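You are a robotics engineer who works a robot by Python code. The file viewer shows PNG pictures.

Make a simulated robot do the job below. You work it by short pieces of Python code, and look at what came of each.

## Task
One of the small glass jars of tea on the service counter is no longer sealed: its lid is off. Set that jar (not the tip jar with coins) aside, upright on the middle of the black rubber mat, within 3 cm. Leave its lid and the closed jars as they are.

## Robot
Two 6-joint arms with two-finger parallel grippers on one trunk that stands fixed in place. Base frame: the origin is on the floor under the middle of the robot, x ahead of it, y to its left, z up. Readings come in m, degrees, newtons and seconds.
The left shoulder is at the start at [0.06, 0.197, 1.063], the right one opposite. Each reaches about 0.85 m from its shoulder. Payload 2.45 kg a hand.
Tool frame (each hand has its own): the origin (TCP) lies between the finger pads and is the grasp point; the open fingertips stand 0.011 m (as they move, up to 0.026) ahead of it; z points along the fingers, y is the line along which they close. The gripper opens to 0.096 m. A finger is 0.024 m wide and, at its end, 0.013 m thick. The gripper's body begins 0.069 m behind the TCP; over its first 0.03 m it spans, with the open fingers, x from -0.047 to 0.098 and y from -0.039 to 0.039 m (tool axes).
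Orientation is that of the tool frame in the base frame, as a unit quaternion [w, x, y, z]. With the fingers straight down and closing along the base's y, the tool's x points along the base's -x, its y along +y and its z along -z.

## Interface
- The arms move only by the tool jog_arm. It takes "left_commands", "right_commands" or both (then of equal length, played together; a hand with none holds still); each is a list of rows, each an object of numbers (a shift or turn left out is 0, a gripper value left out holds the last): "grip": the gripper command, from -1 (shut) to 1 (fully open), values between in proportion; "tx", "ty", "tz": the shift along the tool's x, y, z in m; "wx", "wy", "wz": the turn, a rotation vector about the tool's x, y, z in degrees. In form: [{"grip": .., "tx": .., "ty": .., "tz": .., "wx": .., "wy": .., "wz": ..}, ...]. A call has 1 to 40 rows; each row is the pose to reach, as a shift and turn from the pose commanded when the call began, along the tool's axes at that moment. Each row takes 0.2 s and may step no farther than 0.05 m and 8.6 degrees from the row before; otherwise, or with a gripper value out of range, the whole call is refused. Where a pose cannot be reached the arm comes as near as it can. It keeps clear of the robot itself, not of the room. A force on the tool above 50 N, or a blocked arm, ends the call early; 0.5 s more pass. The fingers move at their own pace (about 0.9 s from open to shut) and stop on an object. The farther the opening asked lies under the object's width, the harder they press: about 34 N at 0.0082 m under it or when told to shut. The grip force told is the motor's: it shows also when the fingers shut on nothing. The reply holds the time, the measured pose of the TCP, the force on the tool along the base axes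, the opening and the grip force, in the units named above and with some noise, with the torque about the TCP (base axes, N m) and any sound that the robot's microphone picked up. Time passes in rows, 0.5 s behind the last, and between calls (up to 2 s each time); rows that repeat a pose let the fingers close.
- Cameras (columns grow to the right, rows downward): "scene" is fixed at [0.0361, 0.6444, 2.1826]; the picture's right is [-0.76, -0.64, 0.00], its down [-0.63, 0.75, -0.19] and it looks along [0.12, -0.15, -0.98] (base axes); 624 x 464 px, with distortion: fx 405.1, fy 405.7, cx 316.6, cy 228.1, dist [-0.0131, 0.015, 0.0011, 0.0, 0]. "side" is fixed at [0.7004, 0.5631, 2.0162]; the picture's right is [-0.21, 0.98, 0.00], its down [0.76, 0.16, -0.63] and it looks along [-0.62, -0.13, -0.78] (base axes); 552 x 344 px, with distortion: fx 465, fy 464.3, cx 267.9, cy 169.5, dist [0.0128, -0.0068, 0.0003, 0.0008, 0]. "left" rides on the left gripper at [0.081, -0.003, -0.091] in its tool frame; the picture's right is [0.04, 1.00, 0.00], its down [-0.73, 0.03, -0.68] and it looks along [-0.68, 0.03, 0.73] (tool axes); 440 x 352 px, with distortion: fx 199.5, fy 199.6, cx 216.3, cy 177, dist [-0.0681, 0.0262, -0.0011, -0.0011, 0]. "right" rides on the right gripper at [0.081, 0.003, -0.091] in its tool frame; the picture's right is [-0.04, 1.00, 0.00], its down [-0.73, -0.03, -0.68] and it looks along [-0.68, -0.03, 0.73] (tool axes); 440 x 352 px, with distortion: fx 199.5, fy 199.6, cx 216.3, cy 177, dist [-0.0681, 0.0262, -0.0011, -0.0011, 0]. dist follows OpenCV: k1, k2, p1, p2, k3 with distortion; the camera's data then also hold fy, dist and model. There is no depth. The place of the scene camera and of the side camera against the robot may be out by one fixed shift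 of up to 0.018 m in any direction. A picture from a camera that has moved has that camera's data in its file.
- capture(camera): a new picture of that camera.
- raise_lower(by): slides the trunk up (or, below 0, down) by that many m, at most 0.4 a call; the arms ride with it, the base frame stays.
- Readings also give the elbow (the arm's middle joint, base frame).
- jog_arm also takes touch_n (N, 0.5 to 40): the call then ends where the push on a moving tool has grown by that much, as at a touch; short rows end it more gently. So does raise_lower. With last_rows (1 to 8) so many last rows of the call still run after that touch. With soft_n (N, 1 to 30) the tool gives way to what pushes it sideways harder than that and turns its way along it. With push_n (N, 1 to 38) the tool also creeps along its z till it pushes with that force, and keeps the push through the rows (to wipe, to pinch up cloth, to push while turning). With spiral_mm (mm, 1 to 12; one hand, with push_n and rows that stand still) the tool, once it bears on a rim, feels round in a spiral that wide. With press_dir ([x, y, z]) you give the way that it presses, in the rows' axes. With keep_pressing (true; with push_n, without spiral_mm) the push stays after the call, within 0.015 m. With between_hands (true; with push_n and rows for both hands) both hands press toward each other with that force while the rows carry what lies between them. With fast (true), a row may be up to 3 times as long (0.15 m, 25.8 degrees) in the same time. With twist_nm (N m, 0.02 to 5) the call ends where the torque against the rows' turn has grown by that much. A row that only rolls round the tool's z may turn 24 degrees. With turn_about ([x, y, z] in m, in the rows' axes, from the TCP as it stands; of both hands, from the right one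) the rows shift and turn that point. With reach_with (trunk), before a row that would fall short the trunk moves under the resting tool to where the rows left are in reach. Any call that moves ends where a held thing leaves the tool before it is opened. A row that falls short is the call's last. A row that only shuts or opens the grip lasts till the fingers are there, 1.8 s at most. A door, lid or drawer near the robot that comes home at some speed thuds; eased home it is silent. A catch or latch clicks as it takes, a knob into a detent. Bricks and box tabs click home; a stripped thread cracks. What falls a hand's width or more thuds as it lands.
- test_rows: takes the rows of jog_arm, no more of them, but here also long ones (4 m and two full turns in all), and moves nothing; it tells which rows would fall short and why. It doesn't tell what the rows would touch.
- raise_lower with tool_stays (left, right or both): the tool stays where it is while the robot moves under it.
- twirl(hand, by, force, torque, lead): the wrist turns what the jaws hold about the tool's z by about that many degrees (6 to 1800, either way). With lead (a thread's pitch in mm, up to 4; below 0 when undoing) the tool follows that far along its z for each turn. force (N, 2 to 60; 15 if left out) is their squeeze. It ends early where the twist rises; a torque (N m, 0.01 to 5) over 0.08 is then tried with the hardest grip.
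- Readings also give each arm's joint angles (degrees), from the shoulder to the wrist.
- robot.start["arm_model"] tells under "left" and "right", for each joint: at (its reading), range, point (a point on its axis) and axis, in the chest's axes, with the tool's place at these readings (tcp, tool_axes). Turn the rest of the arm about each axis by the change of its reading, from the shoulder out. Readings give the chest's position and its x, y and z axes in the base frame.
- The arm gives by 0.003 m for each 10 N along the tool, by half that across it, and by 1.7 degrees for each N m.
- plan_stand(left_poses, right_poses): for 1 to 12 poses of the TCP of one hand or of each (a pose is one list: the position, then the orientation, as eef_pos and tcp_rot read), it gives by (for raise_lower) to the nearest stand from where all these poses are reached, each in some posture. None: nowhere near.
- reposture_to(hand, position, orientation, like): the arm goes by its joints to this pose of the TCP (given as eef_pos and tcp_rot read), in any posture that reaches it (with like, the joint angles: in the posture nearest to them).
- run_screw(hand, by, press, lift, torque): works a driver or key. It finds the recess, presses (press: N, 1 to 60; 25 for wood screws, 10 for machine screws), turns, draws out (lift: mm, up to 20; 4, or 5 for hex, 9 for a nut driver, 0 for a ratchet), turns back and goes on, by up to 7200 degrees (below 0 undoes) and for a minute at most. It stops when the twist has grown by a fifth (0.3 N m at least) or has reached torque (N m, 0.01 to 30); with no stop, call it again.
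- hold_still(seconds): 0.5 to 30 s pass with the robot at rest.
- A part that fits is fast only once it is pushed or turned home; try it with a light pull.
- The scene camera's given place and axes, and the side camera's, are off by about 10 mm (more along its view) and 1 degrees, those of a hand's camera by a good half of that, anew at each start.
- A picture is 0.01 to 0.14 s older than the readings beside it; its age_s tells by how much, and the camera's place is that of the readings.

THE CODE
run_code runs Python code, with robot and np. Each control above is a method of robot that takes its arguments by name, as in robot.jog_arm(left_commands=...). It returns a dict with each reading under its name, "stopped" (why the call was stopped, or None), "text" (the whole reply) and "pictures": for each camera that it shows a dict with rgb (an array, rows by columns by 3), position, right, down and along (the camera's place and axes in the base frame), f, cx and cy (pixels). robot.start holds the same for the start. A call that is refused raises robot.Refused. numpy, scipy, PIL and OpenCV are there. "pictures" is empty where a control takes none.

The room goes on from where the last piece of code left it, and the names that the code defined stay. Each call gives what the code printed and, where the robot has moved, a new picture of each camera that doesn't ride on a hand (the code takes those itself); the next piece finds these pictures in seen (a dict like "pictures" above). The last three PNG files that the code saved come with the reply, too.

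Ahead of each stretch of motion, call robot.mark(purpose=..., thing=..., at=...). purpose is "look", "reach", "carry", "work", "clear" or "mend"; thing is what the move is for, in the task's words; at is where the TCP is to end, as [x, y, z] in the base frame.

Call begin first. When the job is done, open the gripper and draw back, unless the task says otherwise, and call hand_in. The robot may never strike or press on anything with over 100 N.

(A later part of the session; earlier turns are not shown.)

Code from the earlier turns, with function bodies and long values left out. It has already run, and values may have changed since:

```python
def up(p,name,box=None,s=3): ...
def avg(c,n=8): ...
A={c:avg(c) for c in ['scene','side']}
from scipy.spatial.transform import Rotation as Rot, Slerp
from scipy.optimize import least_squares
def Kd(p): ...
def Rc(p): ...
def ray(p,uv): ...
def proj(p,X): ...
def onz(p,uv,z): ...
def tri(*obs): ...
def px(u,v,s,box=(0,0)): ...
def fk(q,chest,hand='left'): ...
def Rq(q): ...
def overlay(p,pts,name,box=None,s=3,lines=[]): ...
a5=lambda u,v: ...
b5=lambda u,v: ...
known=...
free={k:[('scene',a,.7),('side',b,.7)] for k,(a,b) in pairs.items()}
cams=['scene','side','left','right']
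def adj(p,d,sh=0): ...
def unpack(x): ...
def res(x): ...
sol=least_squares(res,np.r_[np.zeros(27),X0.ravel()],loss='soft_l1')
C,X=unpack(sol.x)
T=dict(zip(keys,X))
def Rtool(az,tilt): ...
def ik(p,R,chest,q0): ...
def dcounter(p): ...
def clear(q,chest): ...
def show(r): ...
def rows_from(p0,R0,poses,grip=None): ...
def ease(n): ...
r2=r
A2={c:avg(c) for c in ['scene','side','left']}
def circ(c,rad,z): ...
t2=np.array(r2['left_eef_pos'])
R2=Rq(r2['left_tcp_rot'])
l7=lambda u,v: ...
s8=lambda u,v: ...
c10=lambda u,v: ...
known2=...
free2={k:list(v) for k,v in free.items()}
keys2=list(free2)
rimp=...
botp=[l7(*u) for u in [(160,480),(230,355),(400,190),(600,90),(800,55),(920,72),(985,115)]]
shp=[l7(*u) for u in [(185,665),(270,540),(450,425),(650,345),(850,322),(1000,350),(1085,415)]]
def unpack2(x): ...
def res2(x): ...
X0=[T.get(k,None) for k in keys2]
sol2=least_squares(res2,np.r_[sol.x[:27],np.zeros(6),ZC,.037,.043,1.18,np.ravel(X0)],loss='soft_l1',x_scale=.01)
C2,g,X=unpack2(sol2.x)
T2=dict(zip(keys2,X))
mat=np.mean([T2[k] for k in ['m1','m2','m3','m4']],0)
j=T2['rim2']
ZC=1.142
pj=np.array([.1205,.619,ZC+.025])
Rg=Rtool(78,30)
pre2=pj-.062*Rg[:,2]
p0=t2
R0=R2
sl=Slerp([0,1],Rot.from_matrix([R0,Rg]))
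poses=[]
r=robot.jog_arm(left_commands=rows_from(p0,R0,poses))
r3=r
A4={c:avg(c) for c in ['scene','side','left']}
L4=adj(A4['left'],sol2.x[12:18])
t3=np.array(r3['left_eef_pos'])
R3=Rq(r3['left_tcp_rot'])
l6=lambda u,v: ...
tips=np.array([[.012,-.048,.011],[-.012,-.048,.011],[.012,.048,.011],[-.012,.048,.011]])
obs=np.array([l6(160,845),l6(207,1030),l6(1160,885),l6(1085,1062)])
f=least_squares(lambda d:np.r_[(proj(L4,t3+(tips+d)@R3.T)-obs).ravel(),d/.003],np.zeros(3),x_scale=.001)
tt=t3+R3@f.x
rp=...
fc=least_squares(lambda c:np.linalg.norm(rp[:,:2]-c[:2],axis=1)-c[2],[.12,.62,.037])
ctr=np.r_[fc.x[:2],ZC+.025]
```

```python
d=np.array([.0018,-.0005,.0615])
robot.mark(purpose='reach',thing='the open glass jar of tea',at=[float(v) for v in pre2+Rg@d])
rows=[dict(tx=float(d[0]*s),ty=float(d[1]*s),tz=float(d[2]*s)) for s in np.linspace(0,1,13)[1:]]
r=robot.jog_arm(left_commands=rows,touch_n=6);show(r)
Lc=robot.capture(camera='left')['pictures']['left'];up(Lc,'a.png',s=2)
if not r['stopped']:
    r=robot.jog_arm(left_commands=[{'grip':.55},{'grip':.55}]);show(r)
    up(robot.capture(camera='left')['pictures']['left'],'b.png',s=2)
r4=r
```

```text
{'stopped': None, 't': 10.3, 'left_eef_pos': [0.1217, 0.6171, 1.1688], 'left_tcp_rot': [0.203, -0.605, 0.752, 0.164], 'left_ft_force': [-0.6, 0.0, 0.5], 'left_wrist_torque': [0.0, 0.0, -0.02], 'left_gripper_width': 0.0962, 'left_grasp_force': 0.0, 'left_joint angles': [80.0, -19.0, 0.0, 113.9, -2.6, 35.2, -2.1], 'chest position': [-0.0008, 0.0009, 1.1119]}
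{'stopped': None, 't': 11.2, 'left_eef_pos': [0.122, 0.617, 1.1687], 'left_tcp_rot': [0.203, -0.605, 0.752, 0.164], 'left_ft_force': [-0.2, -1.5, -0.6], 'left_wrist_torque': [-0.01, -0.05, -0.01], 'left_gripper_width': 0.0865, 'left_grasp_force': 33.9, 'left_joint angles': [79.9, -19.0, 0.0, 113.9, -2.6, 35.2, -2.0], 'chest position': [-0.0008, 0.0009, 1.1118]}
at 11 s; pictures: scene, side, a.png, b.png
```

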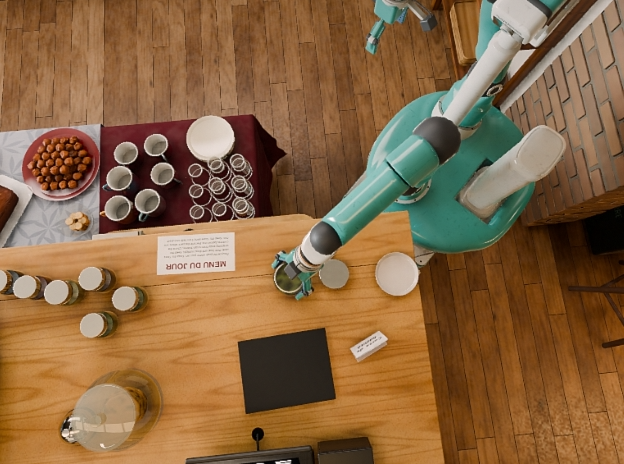

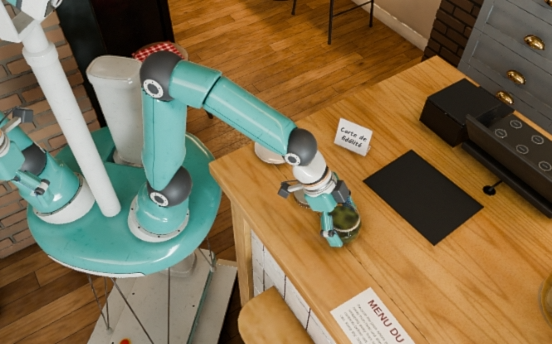

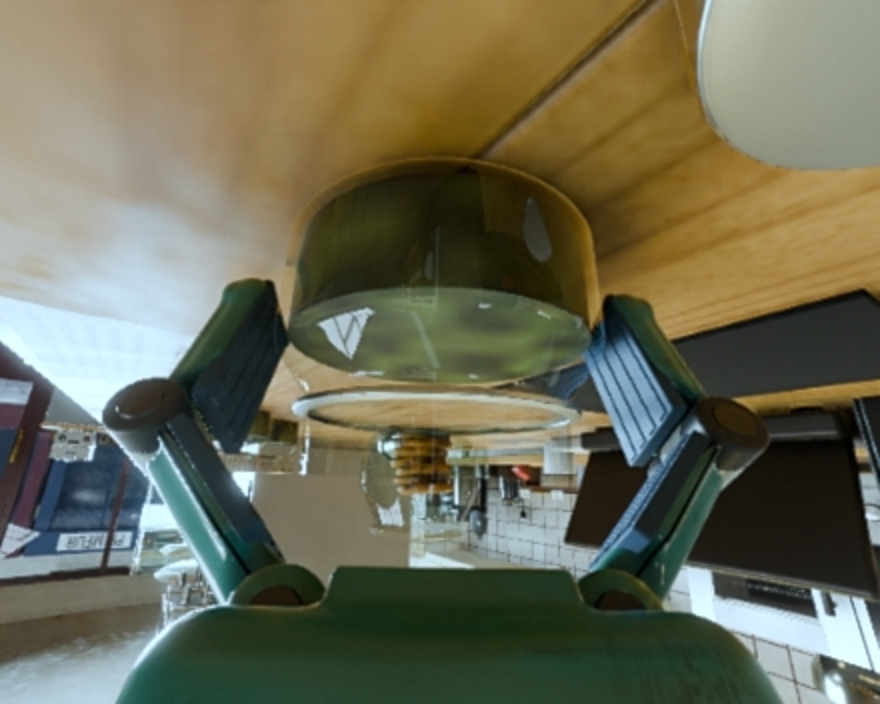

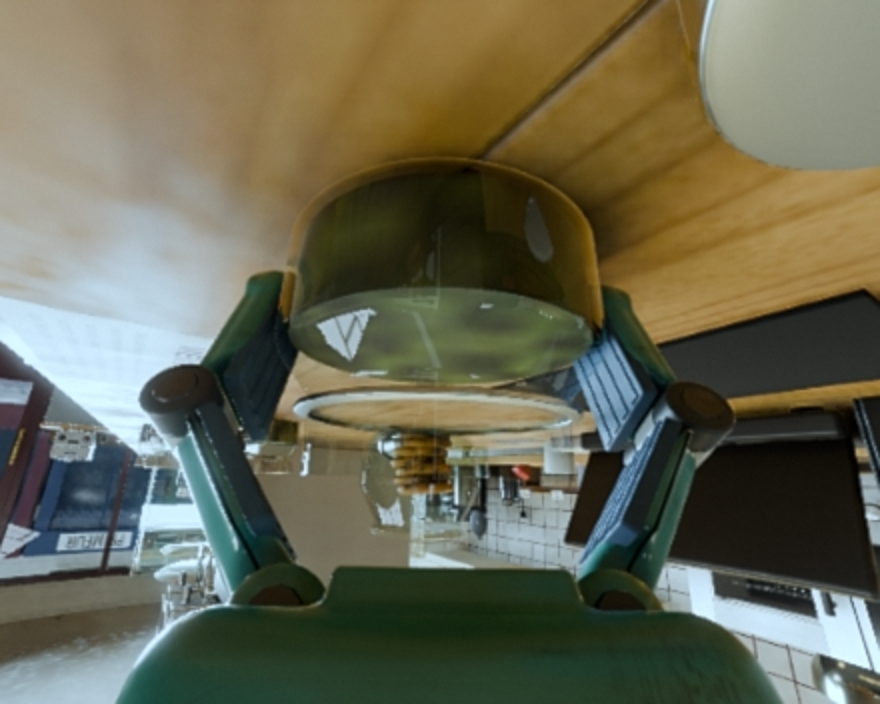

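```python
p0=np.array(r4['left_eef_pos']);R0=Rq(r4['left_tcp_rot']);ch=np.array(r4['chest position'])
off=np.array([.1203,.6188])-p0[:2]
pe=np.r_[mat[:2]-off,p0[2]+.014]
poses=[];n=15
B=[p0,p0+[0,0,.075],pe+[0,0,.06],pe]
for s in ease(n):
    p=(1-s)**3*B[0]+3*s*(1-s)**2*B[1]+3*s*s*(1-s)*B[2]+s**3*B[3]
    h=3*s*s-2*s**3
    poses.append((p,Rot.from_euler('z',20*h,degrees=True).as_matrix()@R0))
q=np.array(r4['left_joint angles']);cl=[]
for p,R in poses:
    q,e=ik(p,R,ch,q);cl.append(clear(q,ch))
rows=rows_from(p0,R0,poses);tx=robot.test_rows(left_commands=rows)['text'];print(tx,np.array(cl))
if 'every row' in tx and min(cl)>.068:
    robot.mark(purpose='carry',thing='the open glass jar of tea, to the middle of the black rubber mat',at=[float(pe[0]),float(pe[1]),float(p0[2]+.002)])
    r=robot.jog_arm(left_commands=rows);show(r);r5=r
    up(robot.capture(camera='left')['pictures']['left'],'b.png',s=2)
```

```text
every row is in reach [0.0994 0.0995 0.0995 0.0993 0.0985 0.0968 0.0941 0.0902 0.0856 0.081
 0.0773 0.0748 0.0737 0.0734 0.0734]
{'stopped': None, 't': 14.5, 'left_eef_pos': [-0.0129, 0.7936, 1.1819], 'left_tcp_rot': [-0.169, 0.728, -0.634, -0.198], 'left_ft_force': [0.2, -1.0, -2.4], 'left_wrist_torque': [0.03, -0.05, 0.0], 'left_gripper_width': 0.0865, 'left_grasp_force': 34.2, 'left_joint angles': [98.8, 10.9, 0.0, 68.1, 3.4, 50.9, -1.1], 'chest position': [-0.0008, 0.0011, 1.1118]}
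at 15 s; pictures: scene, side, b.png
```

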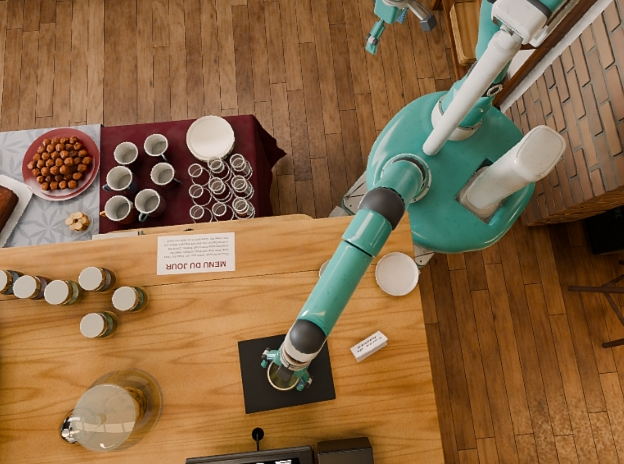

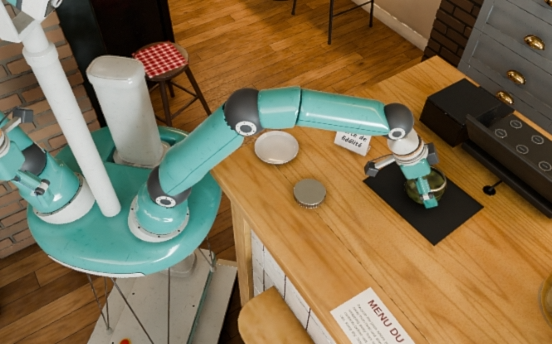

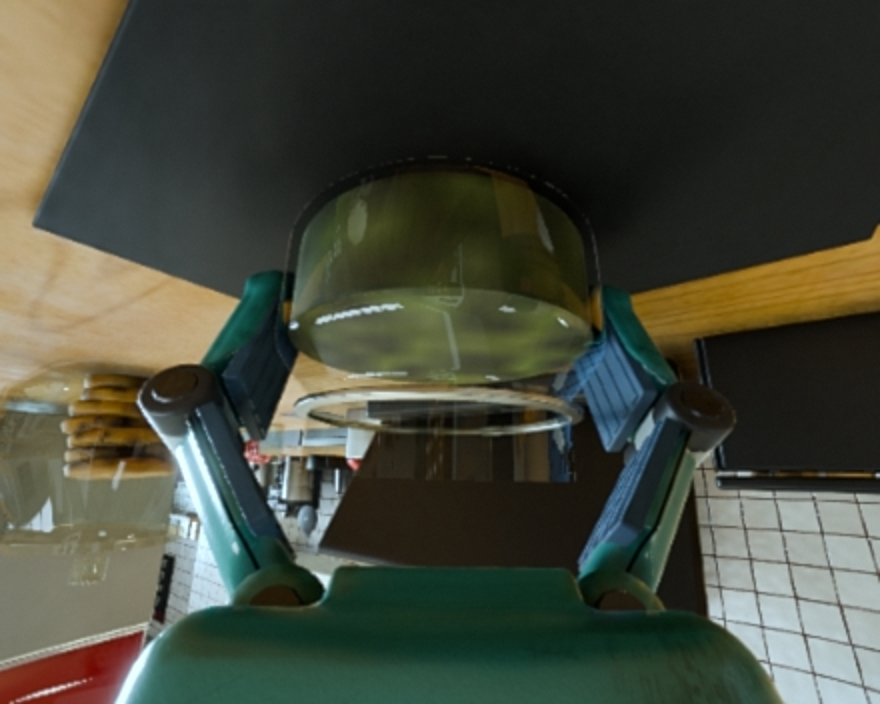

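```python
p0=np.array(r5['left_eef_pos']);R0=Rq(r5['left_tcp_rot'])
dz=[.003,.0055,.0075,.009,.010,.011,.012,.013,.014,.015]
r=robot.jog_arm(left_commands=rows_from(p0,R0,[(p0-[0,0,z],R0) for z in dz]),touch_n=3.5);show(r);r6=r
up(robot.capture(camera='left')['pictures']['left'],'b.png',s=2)
```

```text
{'stopped': "stopped in row 8 (left hand): the force on the tool changed by as much as was asked; the commanded pose now lies on the row's line, as far along as the tool got", 't': 16.7, 'left_eef_pos': [-0.0126, 0.7932, 1.1719], 'left_tcp_rot': [-0.171, 0.728, -0.634, -0.198], 'left_ft_force': [-0.9, 0.7, 0.4], 'left_wrist_torque': [-0.04, -0.06, -0.02], 'left_gripper_width': 0.0865, 'left_grasp_force': 33.7, 'left_joint angles': [98.8, 11.0, 0.0, 69.7, 3.6, 49.1, -1.2], 'chest position': [-0.0009, 0.0009, 1.1118]}
at 17 s; pictures: scene, side, b.png
```

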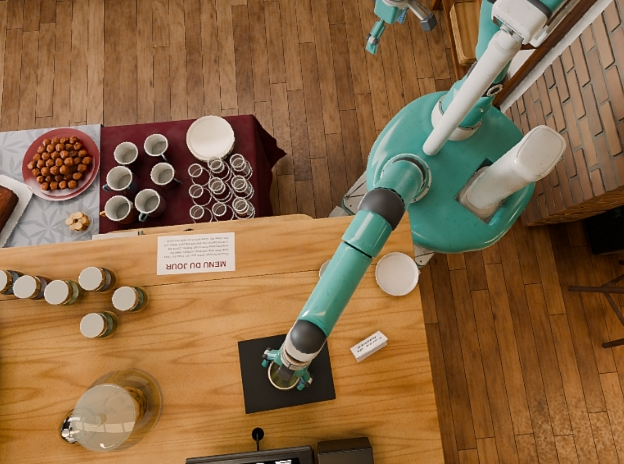

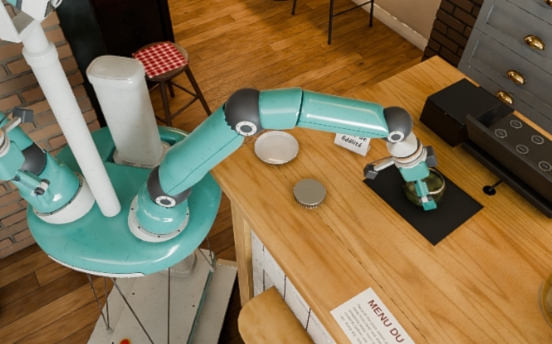

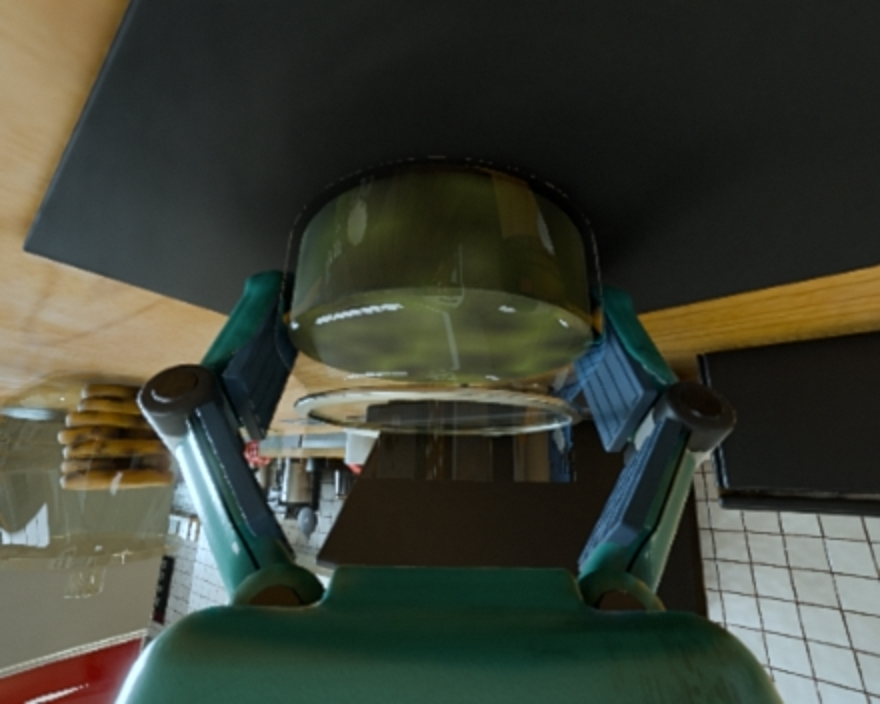

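```python
p0=np.array(r6['left_eef_pos']);R0=Rq(r6['left_tcp_rot'])
rows=[{'grip':1.}]+[{'grip':1.,'tz':float(-.15*s),'tx':float(.03*s**3)} for s in ease(8)]
print(robot.test_rows(left_commands=rows)['text'])
robot.mark(purpose='clear',thing='the open glass jar of tea on the mat',at=[float(v) for v in p0+R0@[.03,0,-.15]])
r=robot.jog_arm(left_commands=rows);show(r)
A7={c:avg(c) for c in ['scene','side','left']}
overlay(adj(A7['scene'],sol2.x[:6],sol2.x[24:27]),[np.r_[mat[:2],1.193]],'a.png',box=(225,310,350,425),s=8,lines=[circ(mat,.037,1.193)])
overlay(adj(A7['side'],sol2.x[6:12],sol2.x[24:27]),[np.r_[mat[:2],1.193]],'b.png',box=(350,135,495,255),s=7,lines=[circ(mat,.037,1.193)])
up(A7['left'],'c.png',s=2)
```

```text
every row is in reach
{'stopped': None, 't': 19.4, 'left_eef_pos': [0.0008, 0.6927, 1.2845], 'left_tcp_rot': [-0.171, 0.728, -0.634, -0.197], 'left_ft_force': [-0.1, 0.7, 0.9], 'left_wrist_torque': [0.01, -0.02, 0.02], 'left_gripper_width': 0.0959, 'left_grasp_force': 0.0, 'left_joint angles': [100.4, -8.0, 0.0, 76.4, 4.5, 61.6, -2.0], 'chest position': [-0.0008, 0.001, 1.1118]}
at 19 s; pictures: scene, side, a.png, b.png, c.png
```

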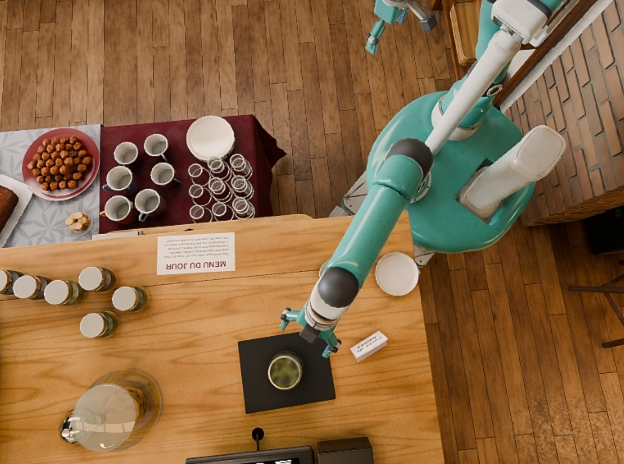

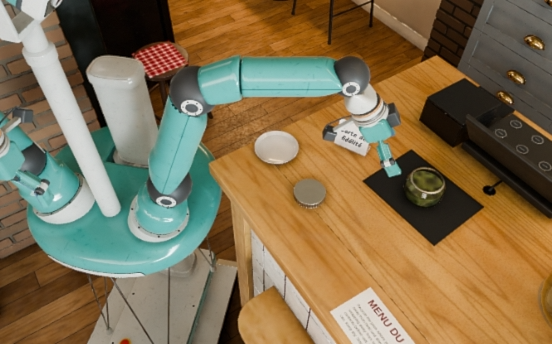

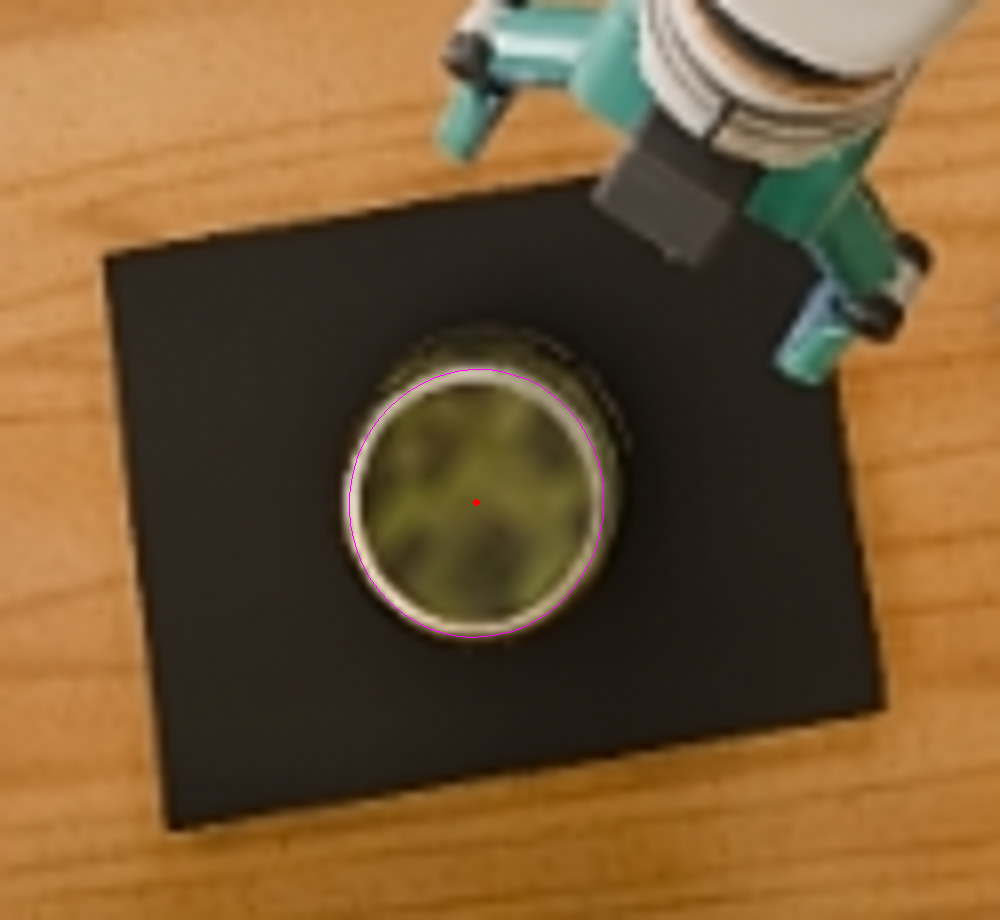

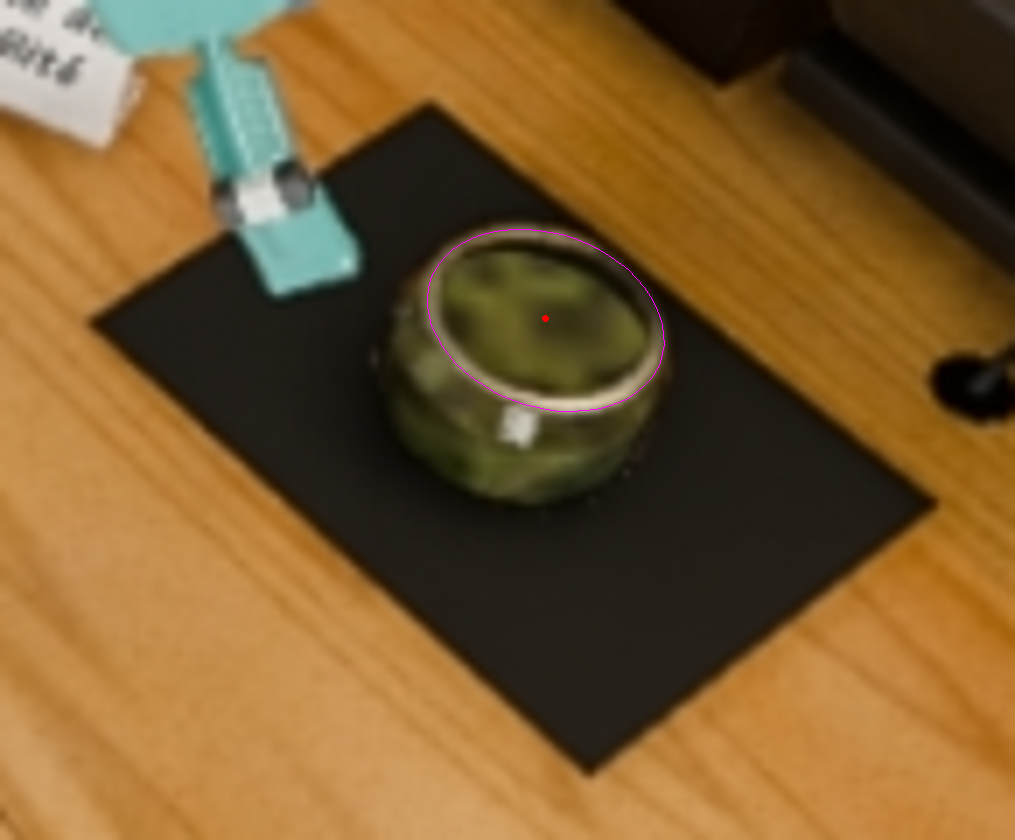

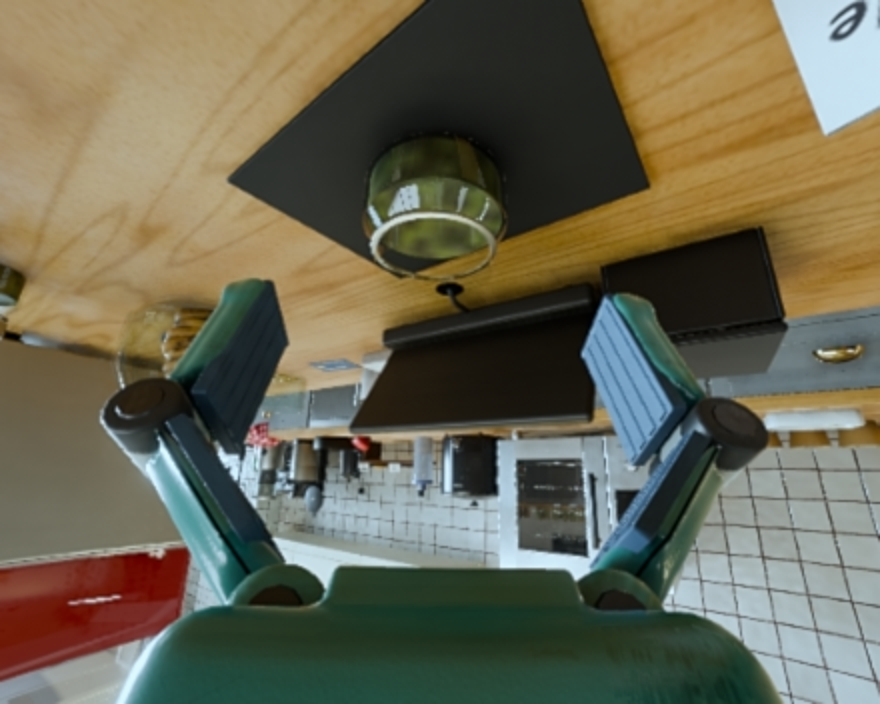

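Request:
hand_in()

```text
Handed in.
```

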